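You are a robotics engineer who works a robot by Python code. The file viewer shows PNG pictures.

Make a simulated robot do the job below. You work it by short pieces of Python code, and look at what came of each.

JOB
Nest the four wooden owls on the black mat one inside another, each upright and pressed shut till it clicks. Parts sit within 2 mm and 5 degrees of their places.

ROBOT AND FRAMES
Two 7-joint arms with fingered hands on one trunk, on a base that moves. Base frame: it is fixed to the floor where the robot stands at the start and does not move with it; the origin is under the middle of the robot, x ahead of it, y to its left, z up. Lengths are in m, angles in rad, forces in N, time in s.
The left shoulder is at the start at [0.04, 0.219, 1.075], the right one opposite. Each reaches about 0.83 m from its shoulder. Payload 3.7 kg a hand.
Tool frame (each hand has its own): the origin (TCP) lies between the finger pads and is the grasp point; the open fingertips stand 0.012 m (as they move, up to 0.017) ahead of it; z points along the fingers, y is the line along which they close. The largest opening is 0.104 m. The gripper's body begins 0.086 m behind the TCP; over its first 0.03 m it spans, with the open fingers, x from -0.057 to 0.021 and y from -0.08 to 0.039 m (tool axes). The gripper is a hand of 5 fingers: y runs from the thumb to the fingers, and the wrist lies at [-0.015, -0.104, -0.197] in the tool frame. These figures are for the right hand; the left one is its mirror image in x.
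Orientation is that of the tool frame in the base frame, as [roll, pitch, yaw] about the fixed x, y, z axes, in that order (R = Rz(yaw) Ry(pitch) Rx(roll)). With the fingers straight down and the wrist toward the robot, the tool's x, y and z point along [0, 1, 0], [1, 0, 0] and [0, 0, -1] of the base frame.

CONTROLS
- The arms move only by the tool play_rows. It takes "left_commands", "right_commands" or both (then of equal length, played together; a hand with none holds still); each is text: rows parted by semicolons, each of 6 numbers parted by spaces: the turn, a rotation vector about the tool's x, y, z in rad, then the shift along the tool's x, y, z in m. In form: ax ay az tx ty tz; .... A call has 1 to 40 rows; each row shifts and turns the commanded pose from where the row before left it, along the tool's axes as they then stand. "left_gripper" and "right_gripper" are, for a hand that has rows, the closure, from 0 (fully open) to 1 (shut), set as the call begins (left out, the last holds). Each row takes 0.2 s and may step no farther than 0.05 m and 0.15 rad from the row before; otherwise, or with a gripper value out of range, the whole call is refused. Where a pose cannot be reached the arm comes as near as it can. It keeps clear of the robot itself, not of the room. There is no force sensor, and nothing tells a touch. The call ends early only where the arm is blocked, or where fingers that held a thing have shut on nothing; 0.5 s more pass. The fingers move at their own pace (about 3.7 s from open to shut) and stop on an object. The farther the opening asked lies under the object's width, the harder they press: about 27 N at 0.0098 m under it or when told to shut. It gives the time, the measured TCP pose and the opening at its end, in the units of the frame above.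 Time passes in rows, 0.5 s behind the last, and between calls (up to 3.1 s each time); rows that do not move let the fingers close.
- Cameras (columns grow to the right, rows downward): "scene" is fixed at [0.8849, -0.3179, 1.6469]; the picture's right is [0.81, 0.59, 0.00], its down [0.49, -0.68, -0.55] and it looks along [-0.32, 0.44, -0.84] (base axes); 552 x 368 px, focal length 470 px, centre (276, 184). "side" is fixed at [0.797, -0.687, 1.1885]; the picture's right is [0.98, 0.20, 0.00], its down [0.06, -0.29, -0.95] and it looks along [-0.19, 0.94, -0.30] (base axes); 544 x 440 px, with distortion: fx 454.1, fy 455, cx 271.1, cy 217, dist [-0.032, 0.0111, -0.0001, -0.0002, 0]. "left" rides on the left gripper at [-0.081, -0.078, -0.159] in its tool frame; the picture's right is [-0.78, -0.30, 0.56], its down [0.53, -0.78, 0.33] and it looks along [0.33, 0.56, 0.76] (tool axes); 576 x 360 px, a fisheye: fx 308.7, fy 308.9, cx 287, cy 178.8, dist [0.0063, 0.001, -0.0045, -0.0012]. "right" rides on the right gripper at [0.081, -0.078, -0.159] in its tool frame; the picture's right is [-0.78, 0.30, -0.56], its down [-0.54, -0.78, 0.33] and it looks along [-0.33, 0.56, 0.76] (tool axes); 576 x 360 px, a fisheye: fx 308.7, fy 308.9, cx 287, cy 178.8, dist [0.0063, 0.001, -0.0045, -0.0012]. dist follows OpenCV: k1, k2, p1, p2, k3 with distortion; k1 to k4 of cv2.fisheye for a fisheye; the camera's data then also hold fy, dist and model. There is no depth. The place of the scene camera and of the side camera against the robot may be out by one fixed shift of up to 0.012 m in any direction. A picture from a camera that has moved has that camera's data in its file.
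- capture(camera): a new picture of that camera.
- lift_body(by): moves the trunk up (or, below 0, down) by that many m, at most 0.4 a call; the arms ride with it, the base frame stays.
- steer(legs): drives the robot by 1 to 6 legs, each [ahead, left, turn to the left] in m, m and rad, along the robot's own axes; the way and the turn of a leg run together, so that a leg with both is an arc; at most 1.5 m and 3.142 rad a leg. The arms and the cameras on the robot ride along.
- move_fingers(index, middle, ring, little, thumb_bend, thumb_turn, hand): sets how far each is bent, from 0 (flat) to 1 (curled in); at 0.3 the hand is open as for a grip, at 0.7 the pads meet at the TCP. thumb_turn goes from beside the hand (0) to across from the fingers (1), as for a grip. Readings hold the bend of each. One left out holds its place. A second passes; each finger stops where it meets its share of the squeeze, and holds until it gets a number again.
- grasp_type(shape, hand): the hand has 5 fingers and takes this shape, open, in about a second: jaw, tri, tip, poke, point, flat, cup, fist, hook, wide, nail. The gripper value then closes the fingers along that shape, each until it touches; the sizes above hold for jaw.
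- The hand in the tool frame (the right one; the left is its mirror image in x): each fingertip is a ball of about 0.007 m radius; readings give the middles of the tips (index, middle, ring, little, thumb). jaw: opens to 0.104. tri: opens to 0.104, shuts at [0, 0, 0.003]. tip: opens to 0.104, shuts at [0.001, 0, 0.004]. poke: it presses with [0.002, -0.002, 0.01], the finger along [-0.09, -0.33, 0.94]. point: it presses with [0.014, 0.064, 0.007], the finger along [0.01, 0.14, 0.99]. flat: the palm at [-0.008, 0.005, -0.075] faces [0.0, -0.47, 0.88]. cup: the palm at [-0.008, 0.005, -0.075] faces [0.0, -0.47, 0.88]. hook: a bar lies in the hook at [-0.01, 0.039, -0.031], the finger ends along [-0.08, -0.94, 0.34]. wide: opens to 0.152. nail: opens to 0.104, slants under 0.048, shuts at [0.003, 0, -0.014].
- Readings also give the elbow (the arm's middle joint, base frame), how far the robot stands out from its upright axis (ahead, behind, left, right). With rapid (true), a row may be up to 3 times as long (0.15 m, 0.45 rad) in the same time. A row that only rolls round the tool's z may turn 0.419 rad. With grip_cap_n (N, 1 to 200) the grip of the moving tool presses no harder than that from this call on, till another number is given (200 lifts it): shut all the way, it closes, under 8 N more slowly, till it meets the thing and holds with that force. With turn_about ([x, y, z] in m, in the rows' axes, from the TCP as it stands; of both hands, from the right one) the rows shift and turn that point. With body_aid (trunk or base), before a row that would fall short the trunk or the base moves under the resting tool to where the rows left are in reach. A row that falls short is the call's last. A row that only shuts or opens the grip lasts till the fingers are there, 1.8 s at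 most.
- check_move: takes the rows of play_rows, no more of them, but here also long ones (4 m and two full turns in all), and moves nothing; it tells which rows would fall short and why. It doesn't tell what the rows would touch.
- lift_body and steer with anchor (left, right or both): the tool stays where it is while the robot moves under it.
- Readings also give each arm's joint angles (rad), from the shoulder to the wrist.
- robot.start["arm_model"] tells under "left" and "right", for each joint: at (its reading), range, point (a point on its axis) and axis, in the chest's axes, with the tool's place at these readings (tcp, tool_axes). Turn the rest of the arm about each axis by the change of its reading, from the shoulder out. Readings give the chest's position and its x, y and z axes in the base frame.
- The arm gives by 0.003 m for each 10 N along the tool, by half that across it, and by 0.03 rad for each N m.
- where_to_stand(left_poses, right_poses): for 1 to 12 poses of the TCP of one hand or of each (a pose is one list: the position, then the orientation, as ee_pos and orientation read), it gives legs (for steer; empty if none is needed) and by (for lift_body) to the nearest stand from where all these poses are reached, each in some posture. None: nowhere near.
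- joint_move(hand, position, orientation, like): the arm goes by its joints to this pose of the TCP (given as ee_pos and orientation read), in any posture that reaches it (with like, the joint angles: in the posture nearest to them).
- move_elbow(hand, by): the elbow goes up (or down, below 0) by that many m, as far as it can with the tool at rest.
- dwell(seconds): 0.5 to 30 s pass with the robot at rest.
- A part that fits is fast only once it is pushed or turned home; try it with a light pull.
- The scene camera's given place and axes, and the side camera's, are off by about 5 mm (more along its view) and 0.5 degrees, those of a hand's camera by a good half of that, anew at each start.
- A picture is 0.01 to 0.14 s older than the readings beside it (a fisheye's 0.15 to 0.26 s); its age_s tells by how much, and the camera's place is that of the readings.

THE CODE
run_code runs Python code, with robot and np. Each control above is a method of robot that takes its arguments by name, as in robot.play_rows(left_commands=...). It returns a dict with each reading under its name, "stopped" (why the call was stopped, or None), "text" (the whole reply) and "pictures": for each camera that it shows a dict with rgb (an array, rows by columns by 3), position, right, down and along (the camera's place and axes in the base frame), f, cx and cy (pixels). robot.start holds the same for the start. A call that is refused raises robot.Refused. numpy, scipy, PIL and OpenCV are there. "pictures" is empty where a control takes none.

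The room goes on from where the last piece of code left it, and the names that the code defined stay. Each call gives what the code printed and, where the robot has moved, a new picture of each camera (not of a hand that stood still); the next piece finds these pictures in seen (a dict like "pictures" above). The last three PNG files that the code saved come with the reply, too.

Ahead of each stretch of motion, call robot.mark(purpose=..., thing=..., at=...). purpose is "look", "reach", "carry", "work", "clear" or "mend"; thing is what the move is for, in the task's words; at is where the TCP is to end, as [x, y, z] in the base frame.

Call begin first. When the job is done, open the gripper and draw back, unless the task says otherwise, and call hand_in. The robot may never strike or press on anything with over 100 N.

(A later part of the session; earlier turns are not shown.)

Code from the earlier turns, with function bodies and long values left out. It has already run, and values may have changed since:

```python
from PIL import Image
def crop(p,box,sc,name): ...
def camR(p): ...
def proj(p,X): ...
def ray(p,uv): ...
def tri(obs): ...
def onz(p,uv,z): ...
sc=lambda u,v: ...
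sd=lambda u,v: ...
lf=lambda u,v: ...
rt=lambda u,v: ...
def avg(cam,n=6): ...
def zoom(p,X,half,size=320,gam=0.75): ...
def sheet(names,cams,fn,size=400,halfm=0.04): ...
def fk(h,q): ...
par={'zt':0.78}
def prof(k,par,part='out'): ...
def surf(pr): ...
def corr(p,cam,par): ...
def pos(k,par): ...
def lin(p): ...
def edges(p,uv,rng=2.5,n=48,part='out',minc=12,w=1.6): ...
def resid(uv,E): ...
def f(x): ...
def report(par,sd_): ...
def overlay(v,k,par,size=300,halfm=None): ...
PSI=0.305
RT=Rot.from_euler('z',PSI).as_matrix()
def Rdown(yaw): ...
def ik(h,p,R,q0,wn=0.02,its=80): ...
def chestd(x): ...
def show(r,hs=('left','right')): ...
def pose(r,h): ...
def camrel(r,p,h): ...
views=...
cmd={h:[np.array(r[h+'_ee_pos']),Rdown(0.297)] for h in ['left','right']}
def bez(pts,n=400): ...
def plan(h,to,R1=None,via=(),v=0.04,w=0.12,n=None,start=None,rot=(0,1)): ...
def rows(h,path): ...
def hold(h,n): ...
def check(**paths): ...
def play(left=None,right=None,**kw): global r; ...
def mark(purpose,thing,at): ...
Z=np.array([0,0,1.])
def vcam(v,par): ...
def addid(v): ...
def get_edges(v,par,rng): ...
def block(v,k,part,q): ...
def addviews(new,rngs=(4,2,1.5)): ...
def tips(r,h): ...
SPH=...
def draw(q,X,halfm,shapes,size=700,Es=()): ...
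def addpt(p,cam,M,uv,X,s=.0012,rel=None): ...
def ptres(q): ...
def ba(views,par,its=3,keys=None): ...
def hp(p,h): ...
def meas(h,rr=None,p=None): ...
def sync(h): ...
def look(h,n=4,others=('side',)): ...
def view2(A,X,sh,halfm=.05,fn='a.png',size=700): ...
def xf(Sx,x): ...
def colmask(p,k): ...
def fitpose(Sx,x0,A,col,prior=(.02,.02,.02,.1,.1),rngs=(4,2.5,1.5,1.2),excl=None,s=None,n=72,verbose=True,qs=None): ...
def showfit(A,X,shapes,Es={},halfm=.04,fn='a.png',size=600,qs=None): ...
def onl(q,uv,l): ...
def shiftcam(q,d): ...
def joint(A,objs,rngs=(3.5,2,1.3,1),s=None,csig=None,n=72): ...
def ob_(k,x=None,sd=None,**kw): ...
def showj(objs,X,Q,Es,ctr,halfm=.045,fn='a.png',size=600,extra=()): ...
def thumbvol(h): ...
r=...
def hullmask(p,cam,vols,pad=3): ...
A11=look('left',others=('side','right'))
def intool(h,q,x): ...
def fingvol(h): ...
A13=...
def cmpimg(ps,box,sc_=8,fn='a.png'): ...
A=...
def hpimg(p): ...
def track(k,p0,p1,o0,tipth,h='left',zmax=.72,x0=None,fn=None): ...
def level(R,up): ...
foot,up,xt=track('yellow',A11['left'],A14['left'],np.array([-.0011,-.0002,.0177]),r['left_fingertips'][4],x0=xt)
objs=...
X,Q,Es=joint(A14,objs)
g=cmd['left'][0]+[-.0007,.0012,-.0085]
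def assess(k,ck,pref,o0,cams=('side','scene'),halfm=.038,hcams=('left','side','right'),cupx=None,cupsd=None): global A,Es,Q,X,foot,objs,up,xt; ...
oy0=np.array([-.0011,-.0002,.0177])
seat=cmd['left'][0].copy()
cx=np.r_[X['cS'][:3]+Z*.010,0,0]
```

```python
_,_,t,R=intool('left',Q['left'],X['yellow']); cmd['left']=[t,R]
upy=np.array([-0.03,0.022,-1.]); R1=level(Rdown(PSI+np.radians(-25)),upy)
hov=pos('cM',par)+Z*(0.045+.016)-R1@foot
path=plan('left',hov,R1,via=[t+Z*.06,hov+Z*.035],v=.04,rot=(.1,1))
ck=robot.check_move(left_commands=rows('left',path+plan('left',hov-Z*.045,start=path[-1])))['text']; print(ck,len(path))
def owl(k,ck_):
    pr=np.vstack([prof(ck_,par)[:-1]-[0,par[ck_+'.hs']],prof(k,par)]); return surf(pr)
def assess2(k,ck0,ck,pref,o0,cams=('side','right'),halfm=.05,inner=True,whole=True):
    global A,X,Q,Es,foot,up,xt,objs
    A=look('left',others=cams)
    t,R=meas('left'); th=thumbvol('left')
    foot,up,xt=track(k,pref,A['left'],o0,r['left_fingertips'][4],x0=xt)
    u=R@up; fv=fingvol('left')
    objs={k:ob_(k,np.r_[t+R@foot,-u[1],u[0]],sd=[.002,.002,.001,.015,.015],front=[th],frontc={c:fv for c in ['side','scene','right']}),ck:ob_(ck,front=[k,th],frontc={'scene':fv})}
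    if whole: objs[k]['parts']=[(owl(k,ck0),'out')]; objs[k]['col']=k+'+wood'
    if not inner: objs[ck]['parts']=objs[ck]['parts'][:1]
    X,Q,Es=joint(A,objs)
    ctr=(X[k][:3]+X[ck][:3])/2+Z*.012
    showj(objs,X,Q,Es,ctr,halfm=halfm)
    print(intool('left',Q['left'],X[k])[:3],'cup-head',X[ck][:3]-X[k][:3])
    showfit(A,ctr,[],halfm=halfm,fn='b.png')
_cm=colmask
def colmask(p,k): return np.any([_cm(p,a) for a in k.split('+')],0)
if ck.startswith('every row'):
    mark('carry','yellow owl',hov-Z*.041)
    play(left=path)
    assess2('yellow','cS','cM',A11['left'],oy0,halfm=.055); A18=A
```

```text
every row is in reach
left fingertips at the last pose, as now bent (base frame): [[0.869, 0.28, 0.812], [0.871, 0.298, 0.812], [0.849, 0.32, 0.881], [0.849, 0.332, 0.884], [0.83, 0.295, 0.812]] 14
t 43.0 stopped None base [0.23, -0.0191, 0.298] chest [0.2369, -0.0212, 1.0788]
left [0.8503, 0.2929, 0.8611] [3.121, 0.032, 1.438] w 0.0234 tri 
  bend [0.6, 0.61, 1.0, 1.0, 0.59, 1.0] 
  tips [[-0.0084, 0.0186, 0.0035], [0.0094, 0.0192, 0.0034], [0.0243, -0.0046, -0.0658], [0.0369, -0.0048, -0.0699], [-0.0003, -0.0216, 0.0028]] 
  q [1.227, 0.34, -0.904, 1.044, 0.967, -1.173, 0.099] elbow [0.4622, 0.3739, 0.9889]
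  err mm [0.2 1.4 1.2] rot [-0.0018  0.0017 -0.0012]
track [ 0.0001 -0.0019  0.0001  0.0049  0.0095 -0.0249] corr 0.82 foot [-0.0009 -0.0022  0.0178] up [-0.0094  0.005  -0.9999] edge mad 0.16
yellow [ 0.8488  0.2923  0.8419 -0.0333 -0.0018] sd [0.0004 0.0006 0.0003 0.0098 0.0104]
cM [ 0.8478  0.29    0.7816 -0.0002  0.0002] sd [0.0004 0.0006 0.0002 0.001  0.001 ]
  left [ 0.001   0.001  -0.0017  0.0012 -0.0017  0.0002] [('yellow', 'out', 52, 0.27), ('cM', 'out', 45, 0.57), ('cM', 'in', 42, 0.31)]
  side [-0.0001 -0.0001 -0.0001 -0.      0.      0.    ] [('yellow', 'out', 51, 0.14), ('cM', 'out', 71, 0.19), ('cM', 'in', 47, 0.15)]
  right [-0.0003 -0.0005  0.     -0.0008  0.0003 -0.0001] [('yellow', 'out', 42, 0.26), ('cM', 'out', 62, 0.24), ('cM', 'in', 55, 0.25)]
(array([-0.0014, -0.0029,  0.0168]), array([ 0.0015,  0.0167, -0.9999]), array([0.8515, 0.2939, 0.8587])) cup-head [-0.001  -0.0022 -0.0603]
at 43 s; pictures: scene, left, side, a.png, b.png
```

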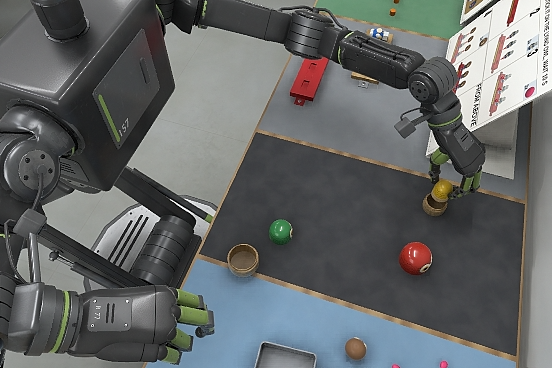

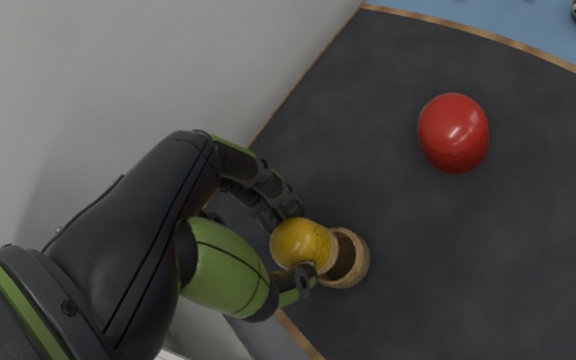

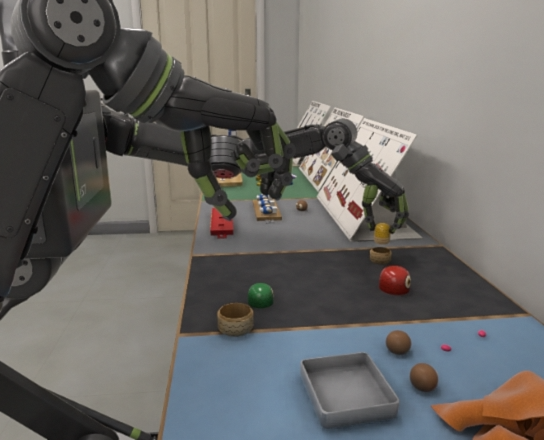

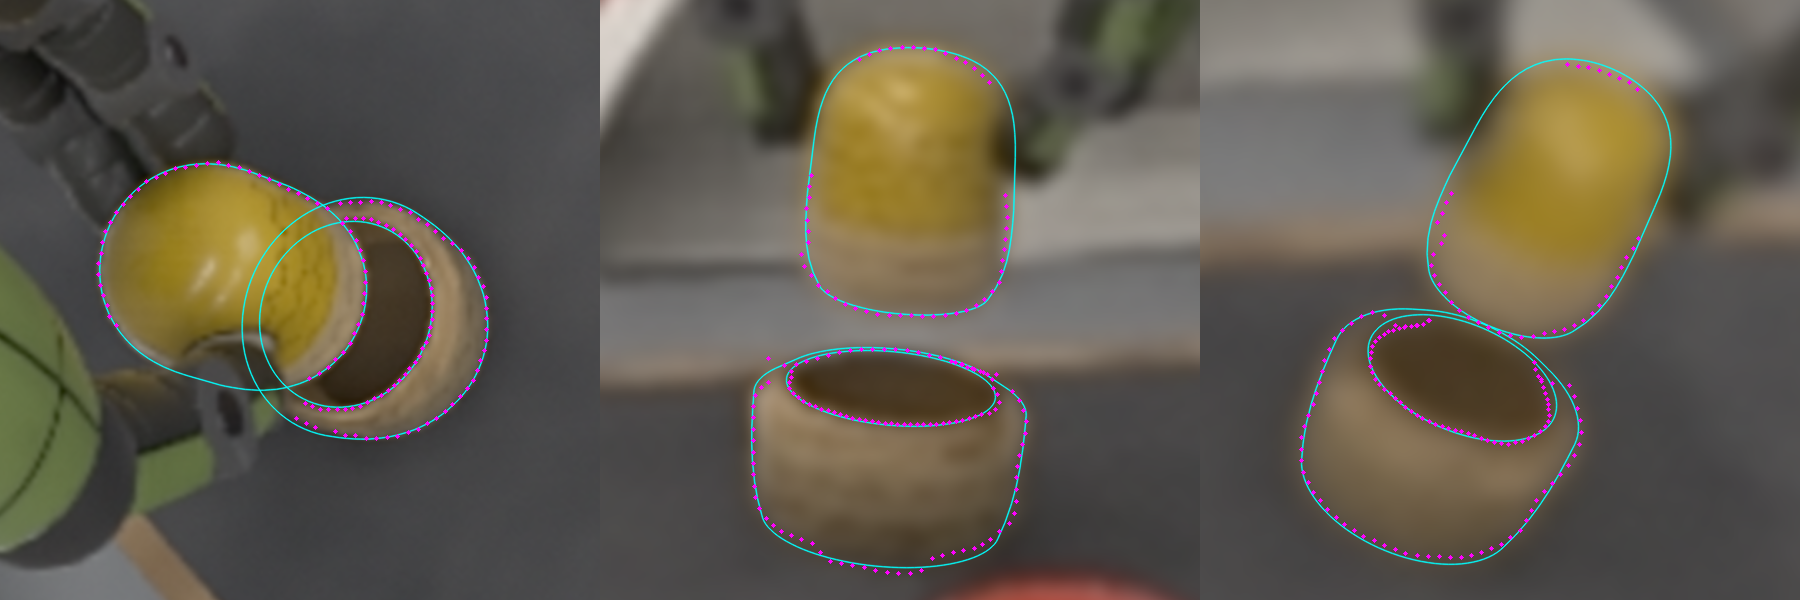

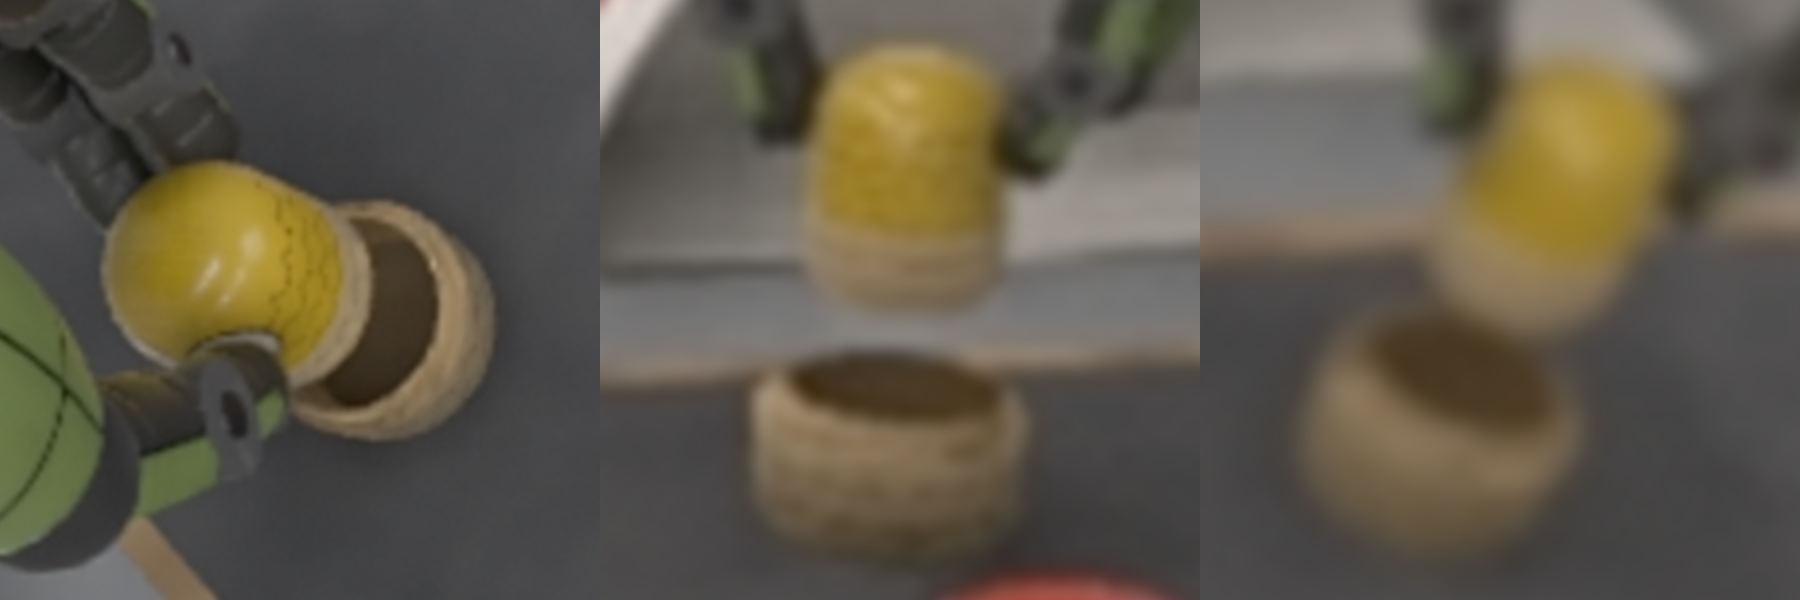

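```python
mk=hullmask(A18['left'],'left',[xf(objs['yellow']['parts'][0][0],X['yellow']),thumbvol('left')],4)
addviews([dict(cam='left',p=A18['left'],objs=['cM','red'],mask=mk,s=.6),dict(cam='left',p=A13['left'],objs=['cL','green'],s=.6),dict(cam='left',p=A11['left'],objs=['yellow','red'],s=.6)],(3,1.5,1.2))
Image.fromarray(np.hstack([draw(vcam(v,par),pos(k,par)+Z*.015,.04,[surf(prof(k,par,p_))+pos(k,par) for kk,p_ in v['E'] if kk==k],600,[v['E'][kk,p_] for kk,p_ in v['E'] if kk==k]) for v,k in [(views[-3],'cM'),(views[-2],'cL'),(views[-2],'green')]])).save('c.png')
assess2('yellow','cS','cM',A11['left'],oy0,halfm=.055,cams=('side','scene'))
```

```text
zt zt=0.7810(0.0004)
yellow x=0.6405(0.0003) y=0.2935(0.0004) R=0.0176(0.0001) H=0.0266(0.0008) n=4.0212(0.3873) m=3.2959(0.5769)
green x=0.6260(0.0003) y=0.0494(0.0003) R=0.0237(0.0001) H=0.0338(0.0010) n=4.0096(0.3562) m=2.8367(0.5524)
red x=0.8719(0.0004) y=0.1563(0.0004) R=0.0295(0.0001) H=0.0430(0.0007) n=4.5433(0.2813) m=2.6101(0.4002)
blue x=0.9946(0.0005) y=0.0722(0.0004) R=0.0113(0.0001) H=0.0135(0.0022) hs=0.0152(0.0020) n=3.0646(0.6214) m=2.4636(0.6504) a=0.1909(0.0237) k=3.2570(0.6083)
cS x=0.5338(0.0003) y=0.1435(0.0004) R=0.0179(0.0001) hs=0.0162(0.0006) lip=0.0033(0.0005) dl=0.0040(0.0007) di=0.0054(0.0002) a=0.1787(0.0225) k=3.3576(0.5301)
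cM x=0.8481(0.0004) y=0.2906(0.0004) R=0.0239(0.0001) hs=0.0232(0.0004) lip=0.0028(0.0004) dl=0.0041(0.0007) di=0.0055(0.0002) a=0.1183(0.0096) k=3.3598(0.4903)
cL x=0.6050(0.0003) y=-0.0456(0.0003) R=0.0299(0.0002) hs=0.0275(0.0005) lip=0.0041(0.0004) dl=0.0039(0.0004) di=0.0053(0.0002) a=0.0531(0.0079) k=3.0633(0.6369)
scene 0=-0.0077(0.0020) 1=0.0012(0.0019) 2=0.0157(0.0009) 3=0.0044(0.0020) 4=0.0059(0.0021) 5=-0.0031(0.0010) b=-0.1344(0.0448)
side 0=-0.0024(0.0012) 1=0.0046(0.0009) 2=0.0046(0.0008) 3=-0.0046(0.0011) 4=-0.0006(0.0013) 5=-0.0005(0.0008) b=-0.0297(0.0442)
left 0=0.0001(0.0004) 1=-0.0026(0.0005) 2=0.0035(0.0005) 3=0.0019(0.0014) 4=0.0003(0.0013) 5=-0.0049(0.0011) b=-0.2270(0.0491)
right 0=0.0002(0.0004) 1=-0.0000(0.0004) 2=0.0039(0.0005) 3=-0.0040(0.0014) 4=-0.0003(0.0015) 5=-0.0046(0.0012) b=-0.1082(0.0474)
v9 0=-0.0009(0.0003) 1=-0.0001(0.0004) 2=-0.0009(0.0004) 3=0.0019(0.0013) 4=-0.0001(0.0013) 5=0.0038(0.0011)
v10 0=-0.0002(0.0004) 1=-0.0002(0.0004) 2=-0.0004(0.0004) 3=0.0011(0.0012) 4=-0.0004(0.0012) 5=0.0004(0.0013)
v11 0=-0.0000(0.0003) 1=-0.0004(0.0003) 2=-0.0000(0.0004) 3=0.0019(0.0011) 4=-0.0015(0.0012) 5=-0.0018(0.0011)
[0.13, 0.18, 0.16, 0.19, 0.16, 0.18, 0.17, 0.12, 0.19, 0.17, 0.35, 0.26, 0.17, 0.15]
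track [ 0.0001 -0.0019  0.0001  0.0005  0.0075 -0.0252] corr 0.83 foot [-0.0009 -0.0021  0.0178] up [-0.0075  0.0006 -1.    ] edge mad 0.16
yellow [ 0.8487  0.292   0.8418 -0.0353 -0.0054] sd [0.0003 0.0004 0.0003 0.0094 0.0101]
cM [ 0.8479  0.29    0.7811 -0.0001  0.0001] sd [0.0003 0.0004 0.0002 0.001  0.001 ]
  left [ 0.0008  0.0008 -0.0018  0.0012 -0.0016  0.0001] [('yellow', 'out', 52, 0.24), ('cM', 'out', 46, 0.45), ('cM', 'in', 42, 0.3)]
  side [-0.0001 -0.0001 -0.0001 -0.      0.      0.    ] [('yellow', 'out', 51, 0.18), ('cM', 'out', 71, 0.16), ('cM', 'in', 47, 0.16)]
  scene [-0.0001 -0.      0.     -0.      0.      0.    ] [('yellow', 'out', 46, 0.22), ('cM', 'out', 54, 0.23), ('cM', 'in', 44, 0.11)]
(array([-0.0014, -0.0028,  0.0168]), array([ 0.0029,  0.0128, -0.9999]), array([0.8513, 0.2936, 0.8587])) cup-head [-0.0007 -0.002  -0.0607]
at 43 s; pictures: c.png, a.png, b.png
```

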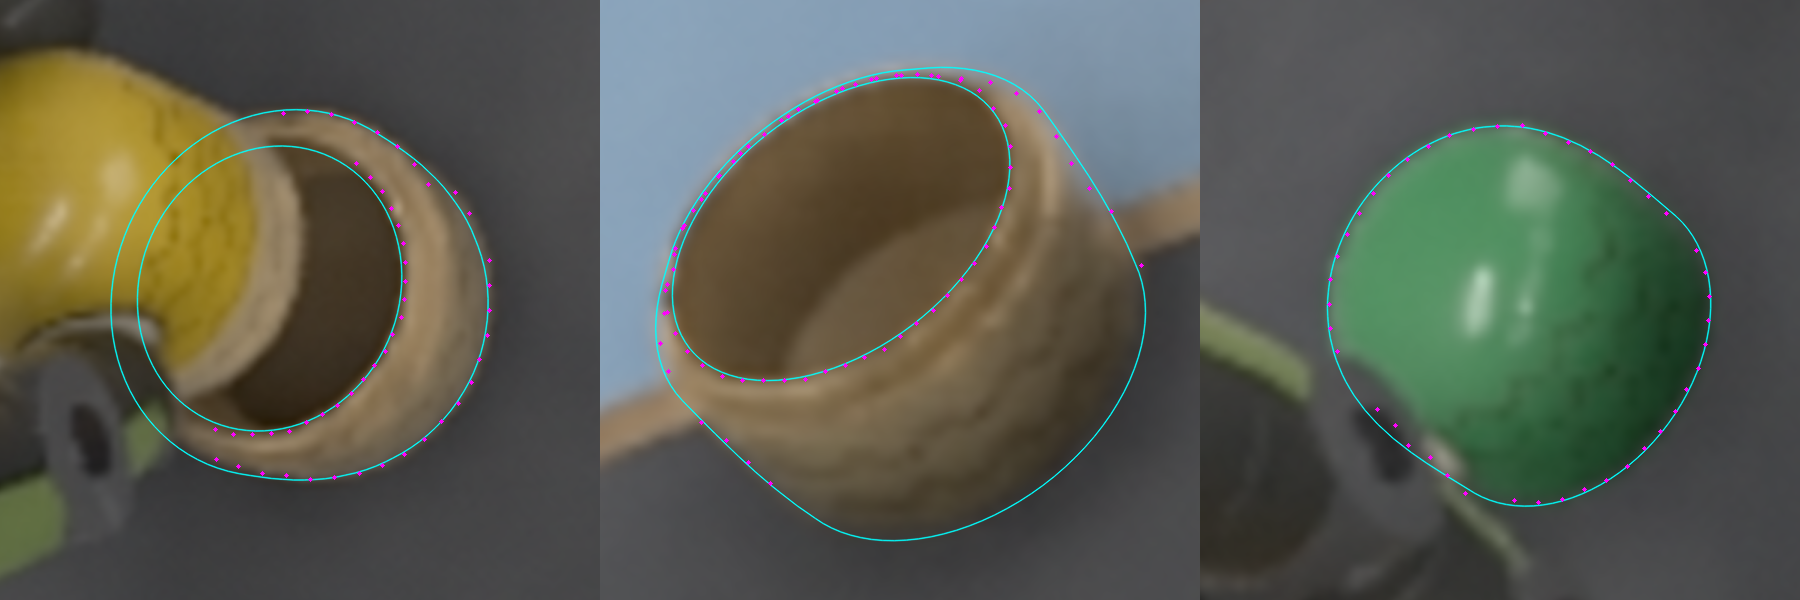

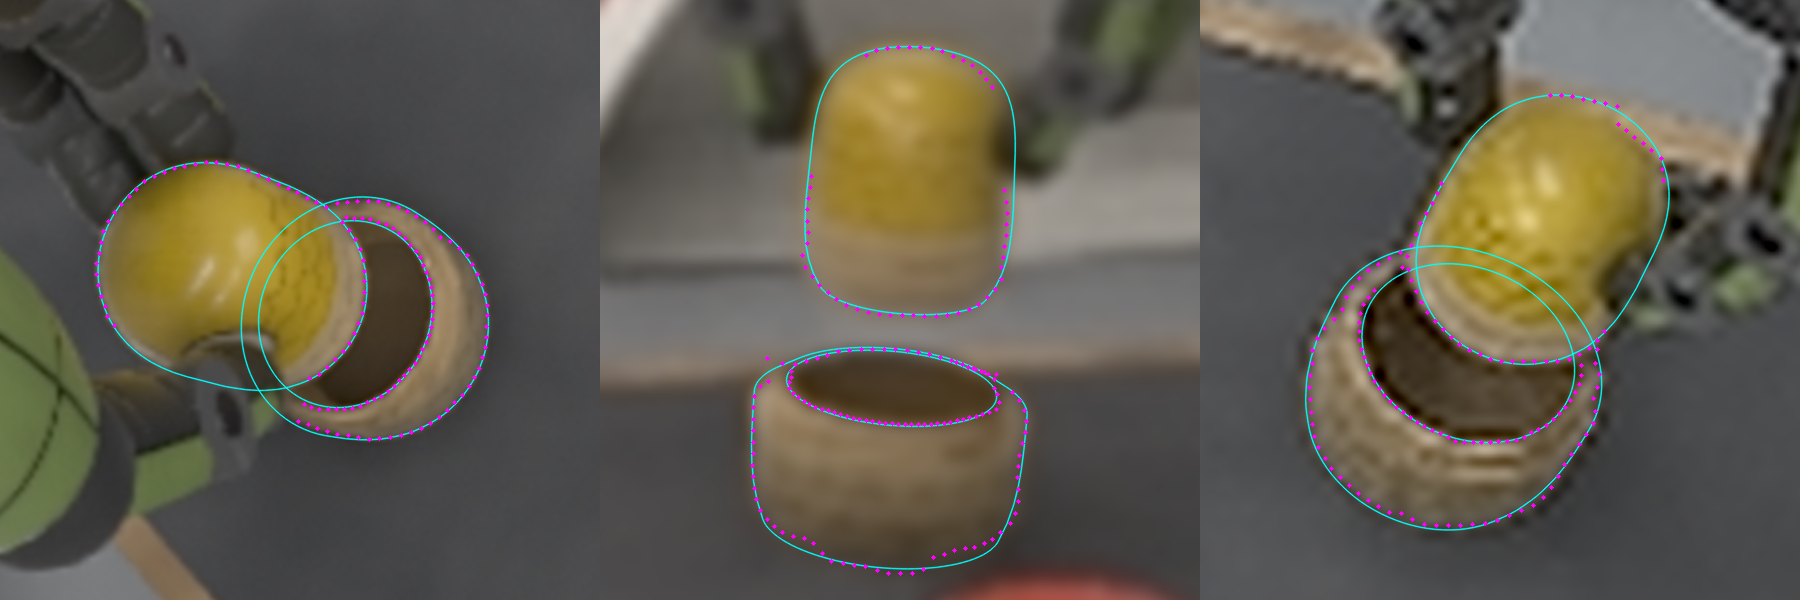

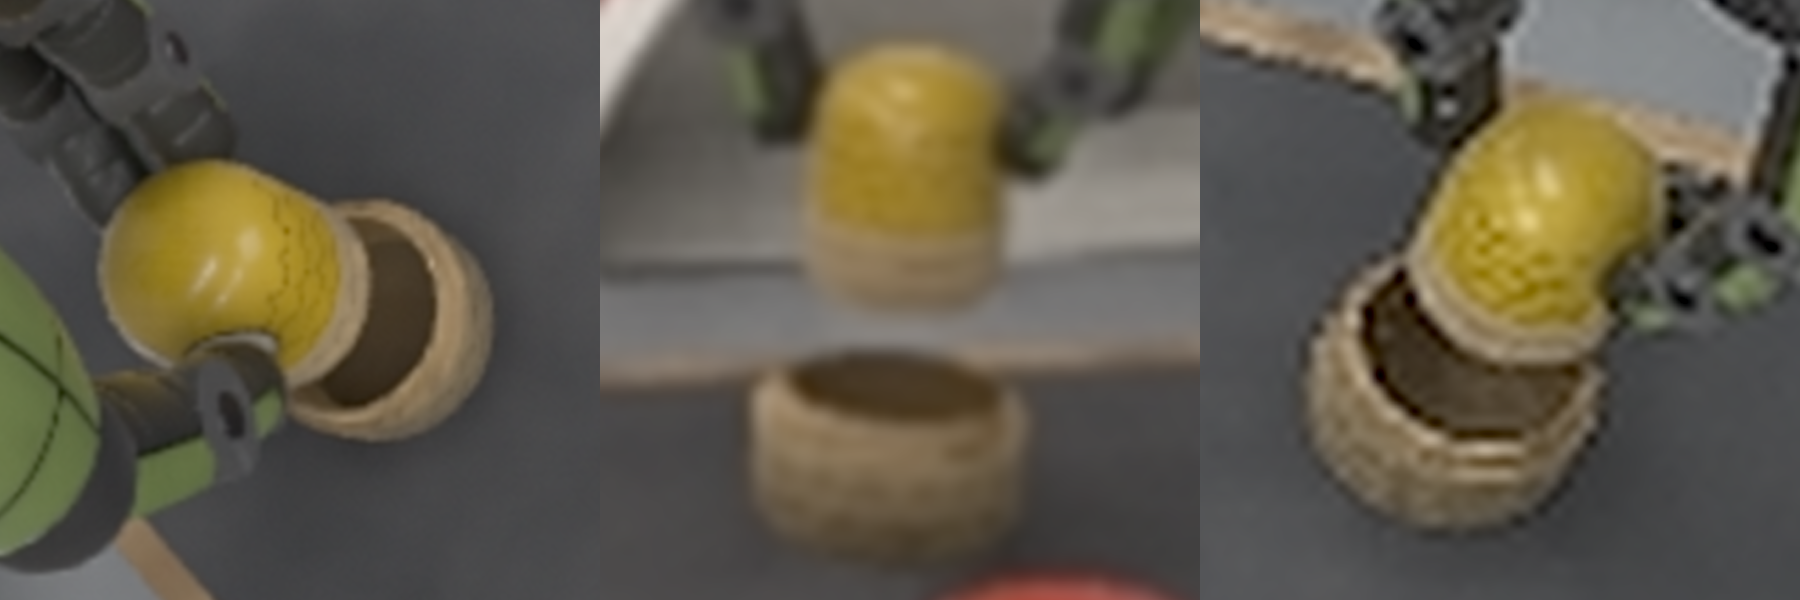

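```python
f_,u_,t,R=intool('left',Q['left'],X['yellow']); cmd['left']=[t,R]
R1=level(R,(u_+up)/2)
g=X['cM'][:3]+Z*(.0162+.0037)-R1@f_
print(g-t)
play(left=plan('left',g,R1,via=[g+Z*.04,g+Z*.03],n=7,rot=(0,.45)))
assess2('yellow','cS','cM',A11['left'],oy0,halfm=.04,cams=('side','scene'),inner=False,whole=False); A19=A
```

```text
[-0.0005 -0.0025 -0.0408]
t 45.0 stopped None base [0.23, -0.0191, 0.298] chest [0.2368, -0.0213, 1.0789]
left [0.85, 0.2892, 0.8197] [3.135, 0.004, 1.441] w 0.0234 tri 
  bend [0.6, 0.61, 1.0, 1.0, 0.59, 1.0] 
  tips [[-0.0084, 0.0186, 0.0035], [0.0094, 0.0192, 0.0034], [0.0243, -0.0046, -0.0658], [0.0369, -0.0048, -0.0699], [-0.0003, -0.0216, 0.0028]] 
  q [1.171, 0.321, -0.929, 1.023, 0.918, -1.115, 0.098] elbow [0.4574, 0.3685, 0.9721]
  err mm [-0.8 -1.9  1.8] rot [-0.0017  0.0003  0.0005]
track [ 0.0014 -0.0011  0.0015  0.0206  0.0587 -0.0092] corr 0.47 foot [ 0.001  -0.0016  0.0192] up [-0.0585  0.0209 -0.9981] edge mad 0.22
yellow [0.8494 0.2907 0.8    0.0597 0.0031] sd [0.0004 0.0005 0.0004 0.0132 0.0143]
cM [ 0.8481  0.2905  0.781  -0.     -0.    ] sd [0.0003 0.0004 0.0002 0.001  0.001 ]
  left [-0.0009  0.0004  0.0001  0.0004  0.0007  0.0005] [('yellow', 'out', 34, 0.41), ('cM', 'out', 34, 0.34)]
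  side [ 0. -0.  0.  0. -0. -0.] [('yellow', 'out', 24, 0.24), ('cM', 'out', 48, 0.23)]
  scene [ 0.0001 -0.0001 -0.0001 -0.     -0.     -0.    ] [('yellow', 'out', 40, 0.31), ('cM', 'out', 34, 0.07)]
(array([ 0.0018, -0.0008,  0.0201]), array([-0.0635,  0.0162, -0.9978]), array([0.8499, 0.289 , 0.8201])) cup-head [-0.0013 -0.0002 -0.0189]
at 45 s; pictures: scene, left, side, a.png, b.png
```

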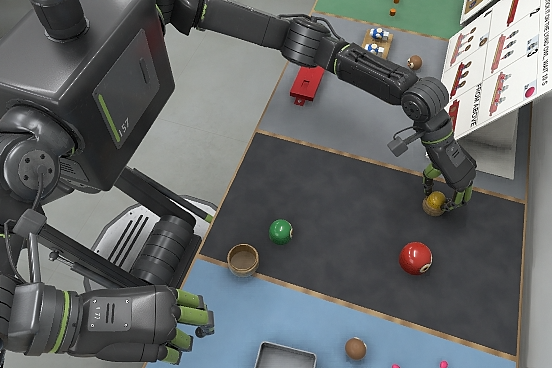

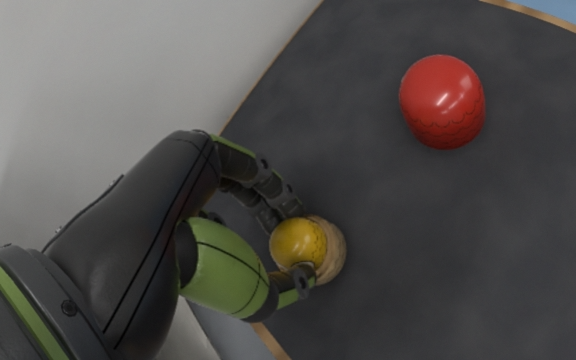

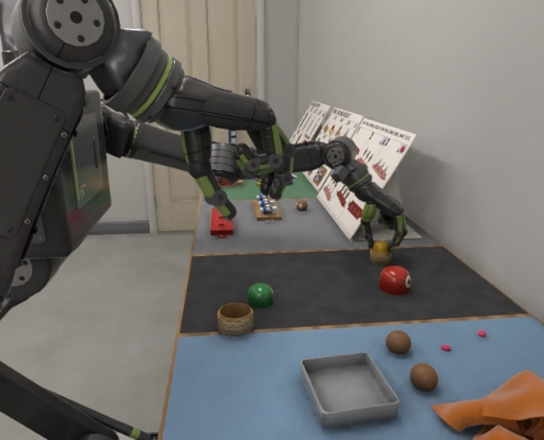

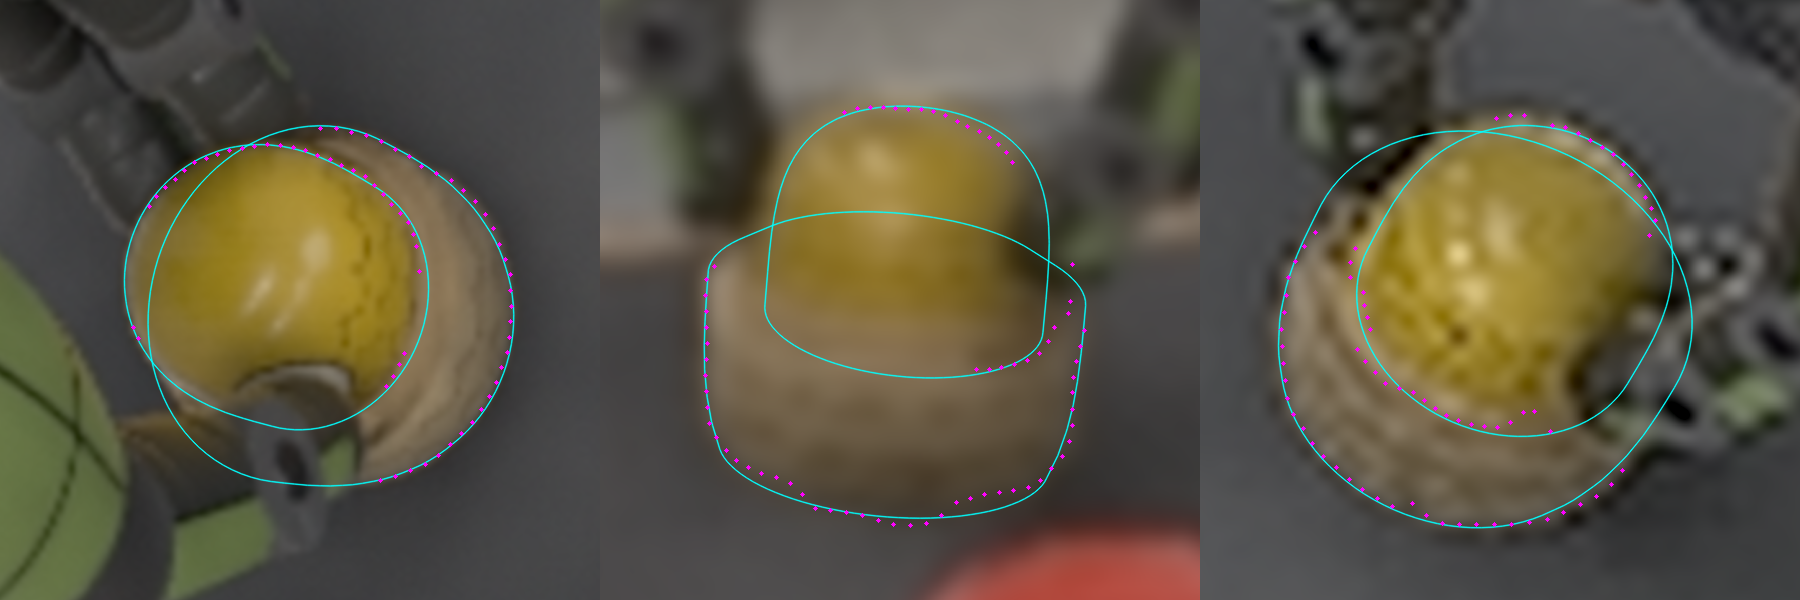

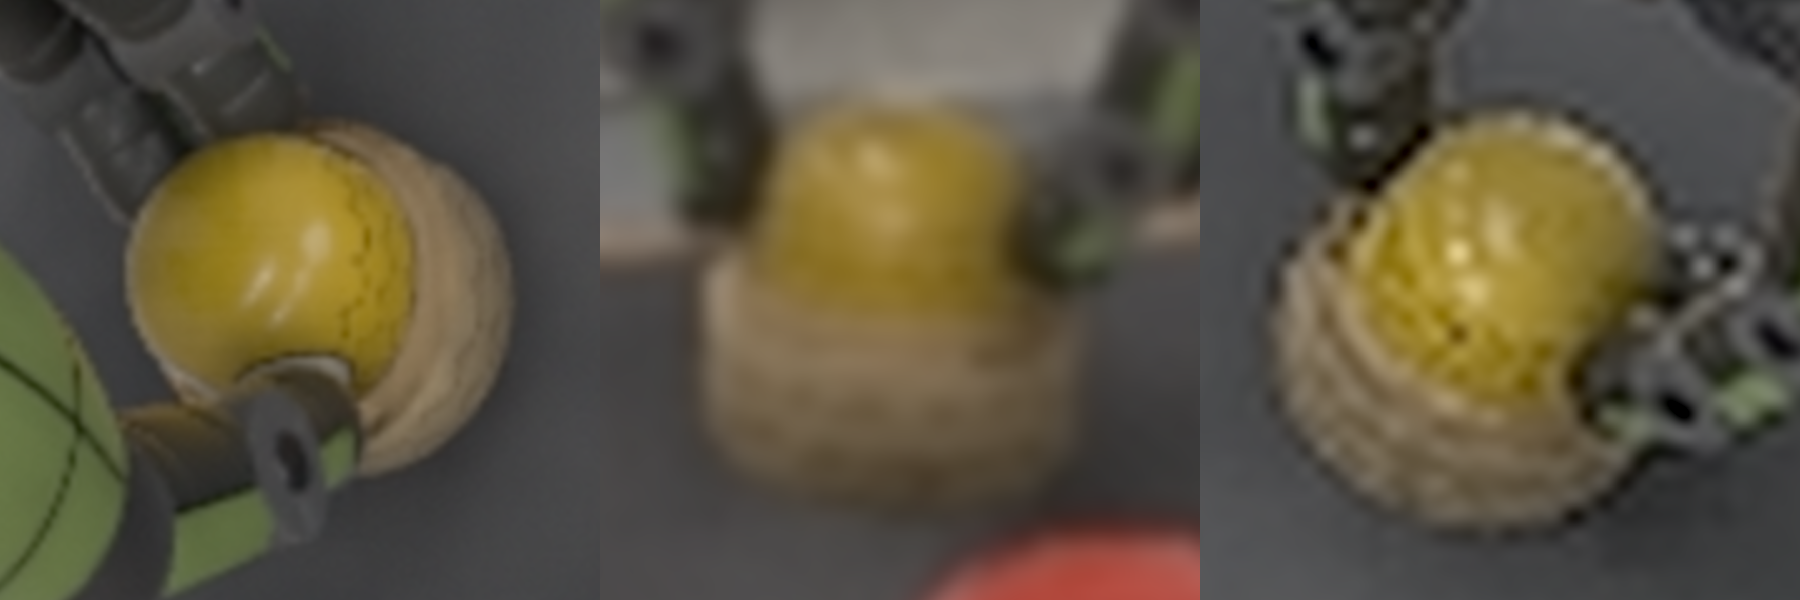

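```python
Rg=Rdown(PSI+np.radians(-30))
gg=np.array([-.0006,-.0015,0.0195])
preg=pos('green',par)-Rg@gg+Z*.04
mark('clear','yellow owl',cmd['left'][0]+Z*.04)
play(left=hold('left',1),left_gripper=0.55)
sync('left')
path=plan('left',preg,Rg,via=[cmd['left'][0]+Z*.05,cmd['left'][0]+Z*.09,preg+Z*.07],v=.04,rot=(.1,1))
ck=robot.check_move(left_commands=rows('left',path+plan('left',preg-Z*.04,start=path[-1])))['text']; print(ck,len(path))
print([np.round(RT.T@(p[0]-cmd['left'][0]),3).tolist() for p in path[:5]])
if ck.startswith('every row'):
    mark('reach','head of the green owl',preg-Z*.04)
    play(left=path,left_gripper=0.38)
    A20=look('left',others=('side','right','scene'))
    t,R=meas('left')
    objs={'yellow':ob_('yellow',np.r_[pos('cM',par)+Z*.02,0,0],[.002,.002,.002,.01,.01],front=[surf(np.array([[.021,0],[.021,.014]]))+pos('cM',par)]),'cM':ob_('cM',front=['yellow'])}
    X,Q,Es=joint({c:A20[c] for c in ['side','scene','right']},objs)
    showj(objs,X,Q,Es,pos('cM',par)+Z*.024,halfm=.038,fn='b.png'); cMx=X['cM'].copy()
    objs={'green':ob_('green',front=[thumbvol('left')])}
    X,Q,Es=joint({c:A20[c] for c in ['left','side','right']},objs)
    showj(objs,X,Q,Es,t-Z*.03,halfm=.06,extra=[a+SPH*.007 for a in tips(r,'left')[[0,1,4]]])
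    print(intool('left',Q['left'],X['green'])[:3])
```

```text
t 46.5 stopped None base [0.23, -0.0191, 0.298] chest [0.2369, -0.0213, 1.0788]
left [0.8501, 0.2892, 0.8195] [3.135, 0.005, 1.441] w 0.0464 tri 
  bend [0.52, 0.51, 0.96, 0.97, 0.52, 1.0] 
  tips [[-0.0079, 0.0309, 0.0038], [0.0091, 0.0309, 0.0039], [0.0249, -0.0067, -0.0571], [0.0372, -0.0095, -0.0629], [-0.0005, -0.0316, 0.0028]] 
  q [1.171, 0.321, -0.929, 1.021, 0.918, -1.115, 0.096] elbow [0.4565, 0.3676, 0.9694]
  err mm [-0.7 -1.9  1.6] rot [-0.0027  0.0004  0.0005]
every row is in reach
left fingertips at the last pose, as now bent (base frame): [[0.656, 0.036, 0.796], [0.659, 0.053, 0.796], [0.626, 0.076, 0.857], [0.626, 0.089, 0.863], [0.596, 0.058, 0.797]] 15
[[-0.0, -0.0, 0.005], [-0.001, -0.001, 0.019], [-0.008, -0.005, 0.038], [-0.027, -0.016, 0.054], [-0.054, -0.03, 0.064]]
t 49.9 stopped None base [0.23, -0.0191, 0.298] chest [0.2372, -0.0209, 1.0786]
left [0.6249, 0.0488, 0.8404] [-3.141, -0.006, 1.354] w 0.0638 tri 
  bend [0.45, 0.45, 0.95, 0.96, 0.46, 1.0] 
  tips [[-0.009, 0.04, 0.0039], [0.009, 0.0387, 0.0042], [0.0251, -0.0072, -0.0555], [0.0374, -0.0097, -0.0626], [-0.0002, -0.0398, 0.0026]] 
  q [1.005, 0.271, -1.178, 2.101, 0.597, -1.679, 0.956] elbow [0.4441, 0.3419, 0.9204]
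  err mm [-2.7 -0.9 -0.1] rot [ 0.006  -0.0007  0.0018]
yellow [ 0.848   0.2902  0.8003 -0.0004  0.0002] sd [0.0004 0.0008 0.0005 0.01   0.0099]
cM [ 0.8481  0.2912  0.781  -0.     -0.    ] sd [0.0003 0.0005 0.0002 0.001  0.001 ]
  side [ 0.0001 -0.0001 -0.0001 -0.     -0.     -0.    ] [('yellow', 'out', 45, 0.14), ('cM', 'out', 51, 0.27), ('cM', 'in', 3, 0.8)]
  scene [ 0.      0.0001  0.      0.     -0.     -0.    ] [('yellow', 'out', 30, 0.18), ('cM', 'out', 52, 0.16), ('cM', 'in', 12, 0.49)]
  right [-0.0003 -0.0003 -0.0001 -0.001   0.0006  0.0002] [('yellow', 'out', 37, 0.11), ('cM', 'out', 46, 0.17)]
green [0.6256 0.0496 0.7809 0.0001 0.    ] sd [0.0004 0.0006 0.0002 0.001  0.001 ]
  left [ 0.0012 -0.0006  0.0005 -0.0006 -0.0014 -0.0006] [('green', 'out', 60, 0.16)]
  side [-0.0001  0.0001  0.0002  0.      0.      0.    ] [('green', 'out', 62, 0.25)]
  right [-0.0003 -0.     -0.0003 -0.0006  0.0007  0.0005] [('green', 'out', 62, 0.11)]
(array([0.0001, 0.0005, 0.0591]), array([ 0.0068,  0.0003, -1.    ]), array([0.625 , 0.0493, 0.8401]))
at 50 s; pictures: scene, left, side, b.png, a.png
```

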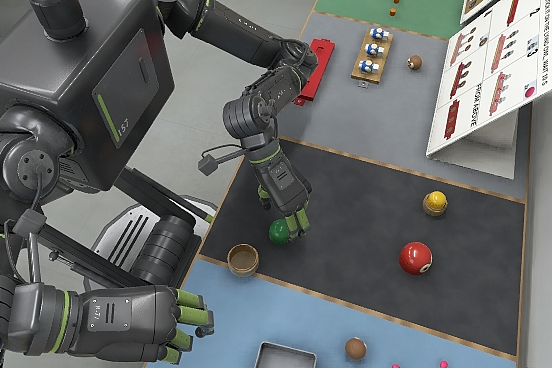

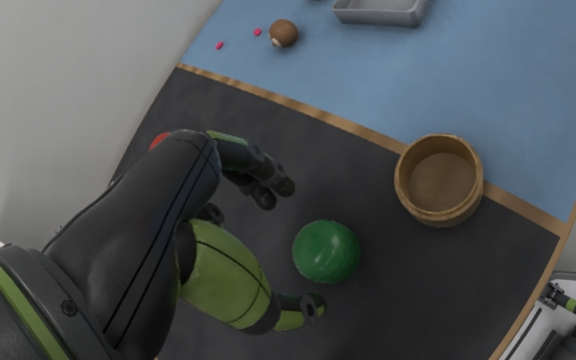

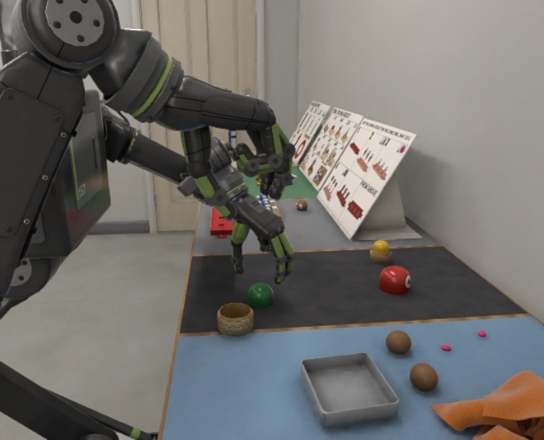

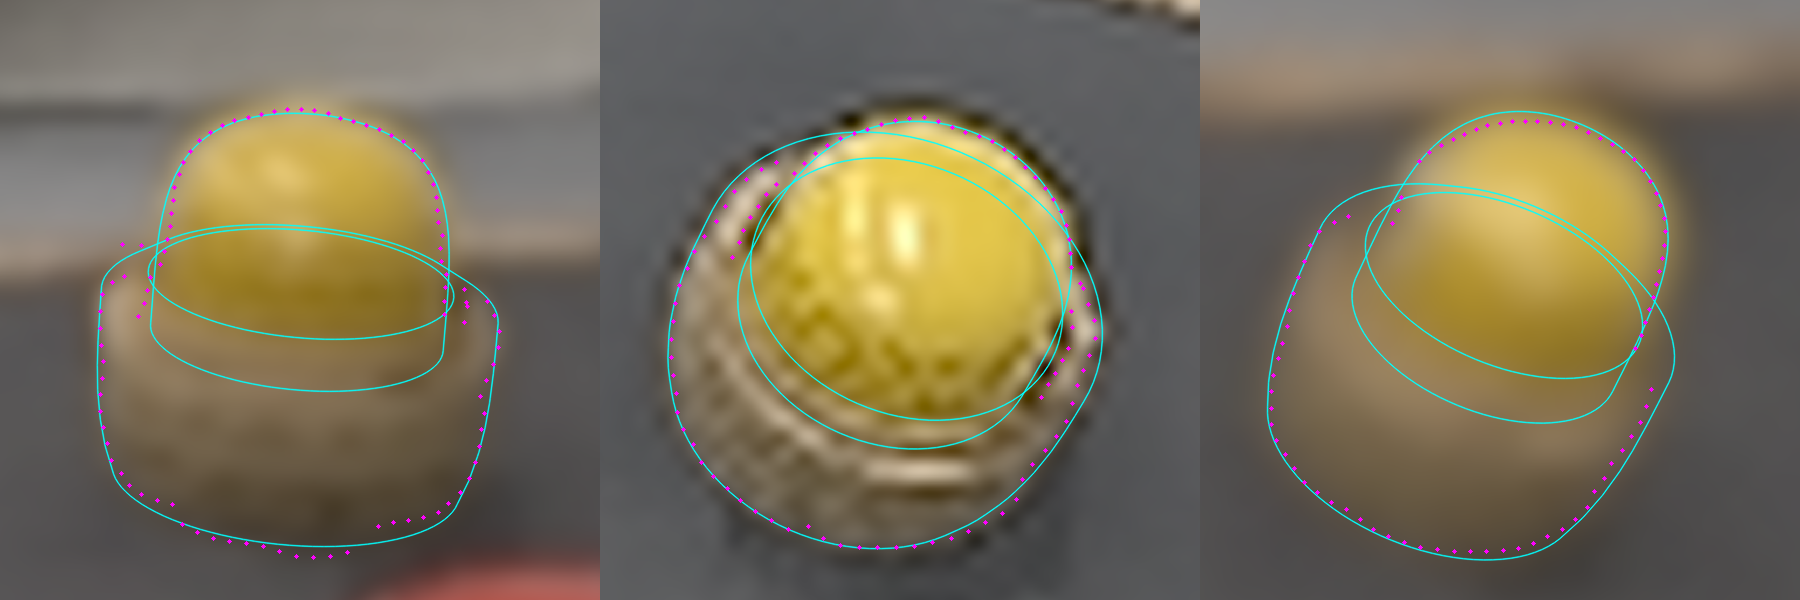

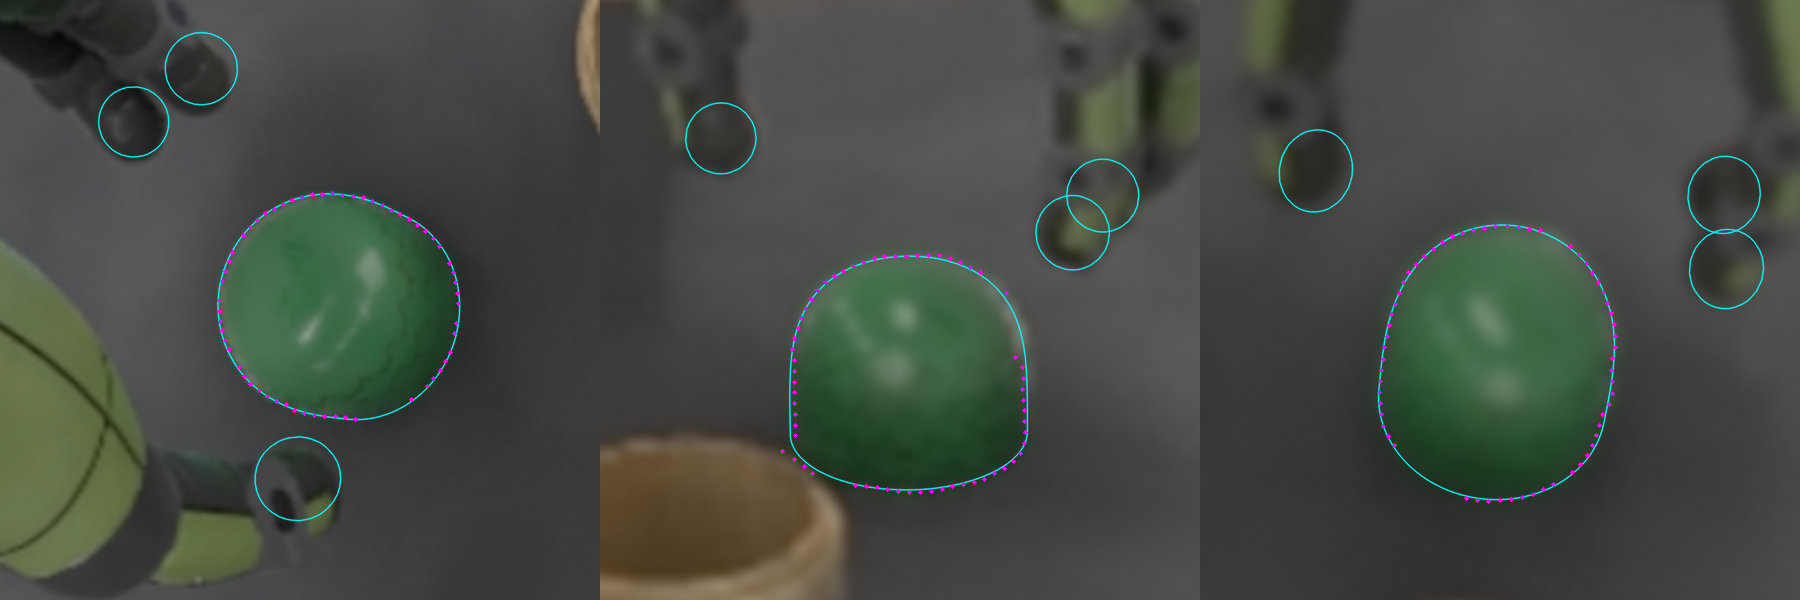

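```python
_,_,t,R=intool('left',Q['left'],X['green']); cmd['left']=[t,R]
g=X['green'][:3]-Rg@gg
play(left=plan('left',g,Rg,via=[g+Z*.03],n=5),left_gripper=0.42)
A21=look('left',others=('side','right'))
t,R=meas('left')
objs={'green':ob_('green',front=[thumbvol('left')],frontc={c:fingvol('left') for c in ['side','right']})}
X,Q,Es=joint(A21,objs)
showj(objs,X,Q,Es,t,halfm=.05,extra=[a+SPH*.007 for a in tips(r,'left')[[0,1,4]]])
print(intool('left',Q['left'],X['green'])[:3])
```

```text
t 51.1 stopped None base [0.23, -0.0191, 0.298] chest [0.2371, -0.0208, 1.0786]
left [0.6296, 0.0498, 0.8005] [3.14, -0.001, 1.354] w 0.0606 tri 
  bend [0.47, 0.47, 0.95, 0.96, 0.47, 1.0] 
  tips [[-0.0074, 0.0367, 0.0038], [0.0088, 0.0368, 0.0037], [0.0251, -0.0072, -0.0555], [0.0374, -0.0097, -0.0626], [0.0002, -0.038, 0.0032]] 
  q [0.934, 0.298, -1.23, 2.063, 0.513, -1.576, 0.942] elbow [0.4282, 0.3498, 0.9003]
  err mm [ 2.4 -0.1  0.1] rot [ 0.0006 -0.0018  0.0018]
green [ 0.6257  0.0489  0.7808  0.0001 -0.    ] sd [0.0004 0.0006 0.0002 0.001  0.001 ]
  left [-0.0002  0.0001  0.0017  0.0004 -0.0006  0.0001] [('green', 'out', 36, 0.22)]
  side [ 0.0001  0.0002  0.0003  0.     -0.     -0.    ] [('green', 'out', 64, 0.26)]
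  right [-0.0002 -0.0005 -0.0002 -0.0013  0.0004  0.0001] [('green', 'out', 46, 0.23)]
(array([-0.0019, -0.0037,  0.0202]), array([ 0.0016,  0.0043, -1.    ]), array([0.6296, 0.05  , 0.8011]))
at 51 s; pictures: scene, left, side, a.png
```

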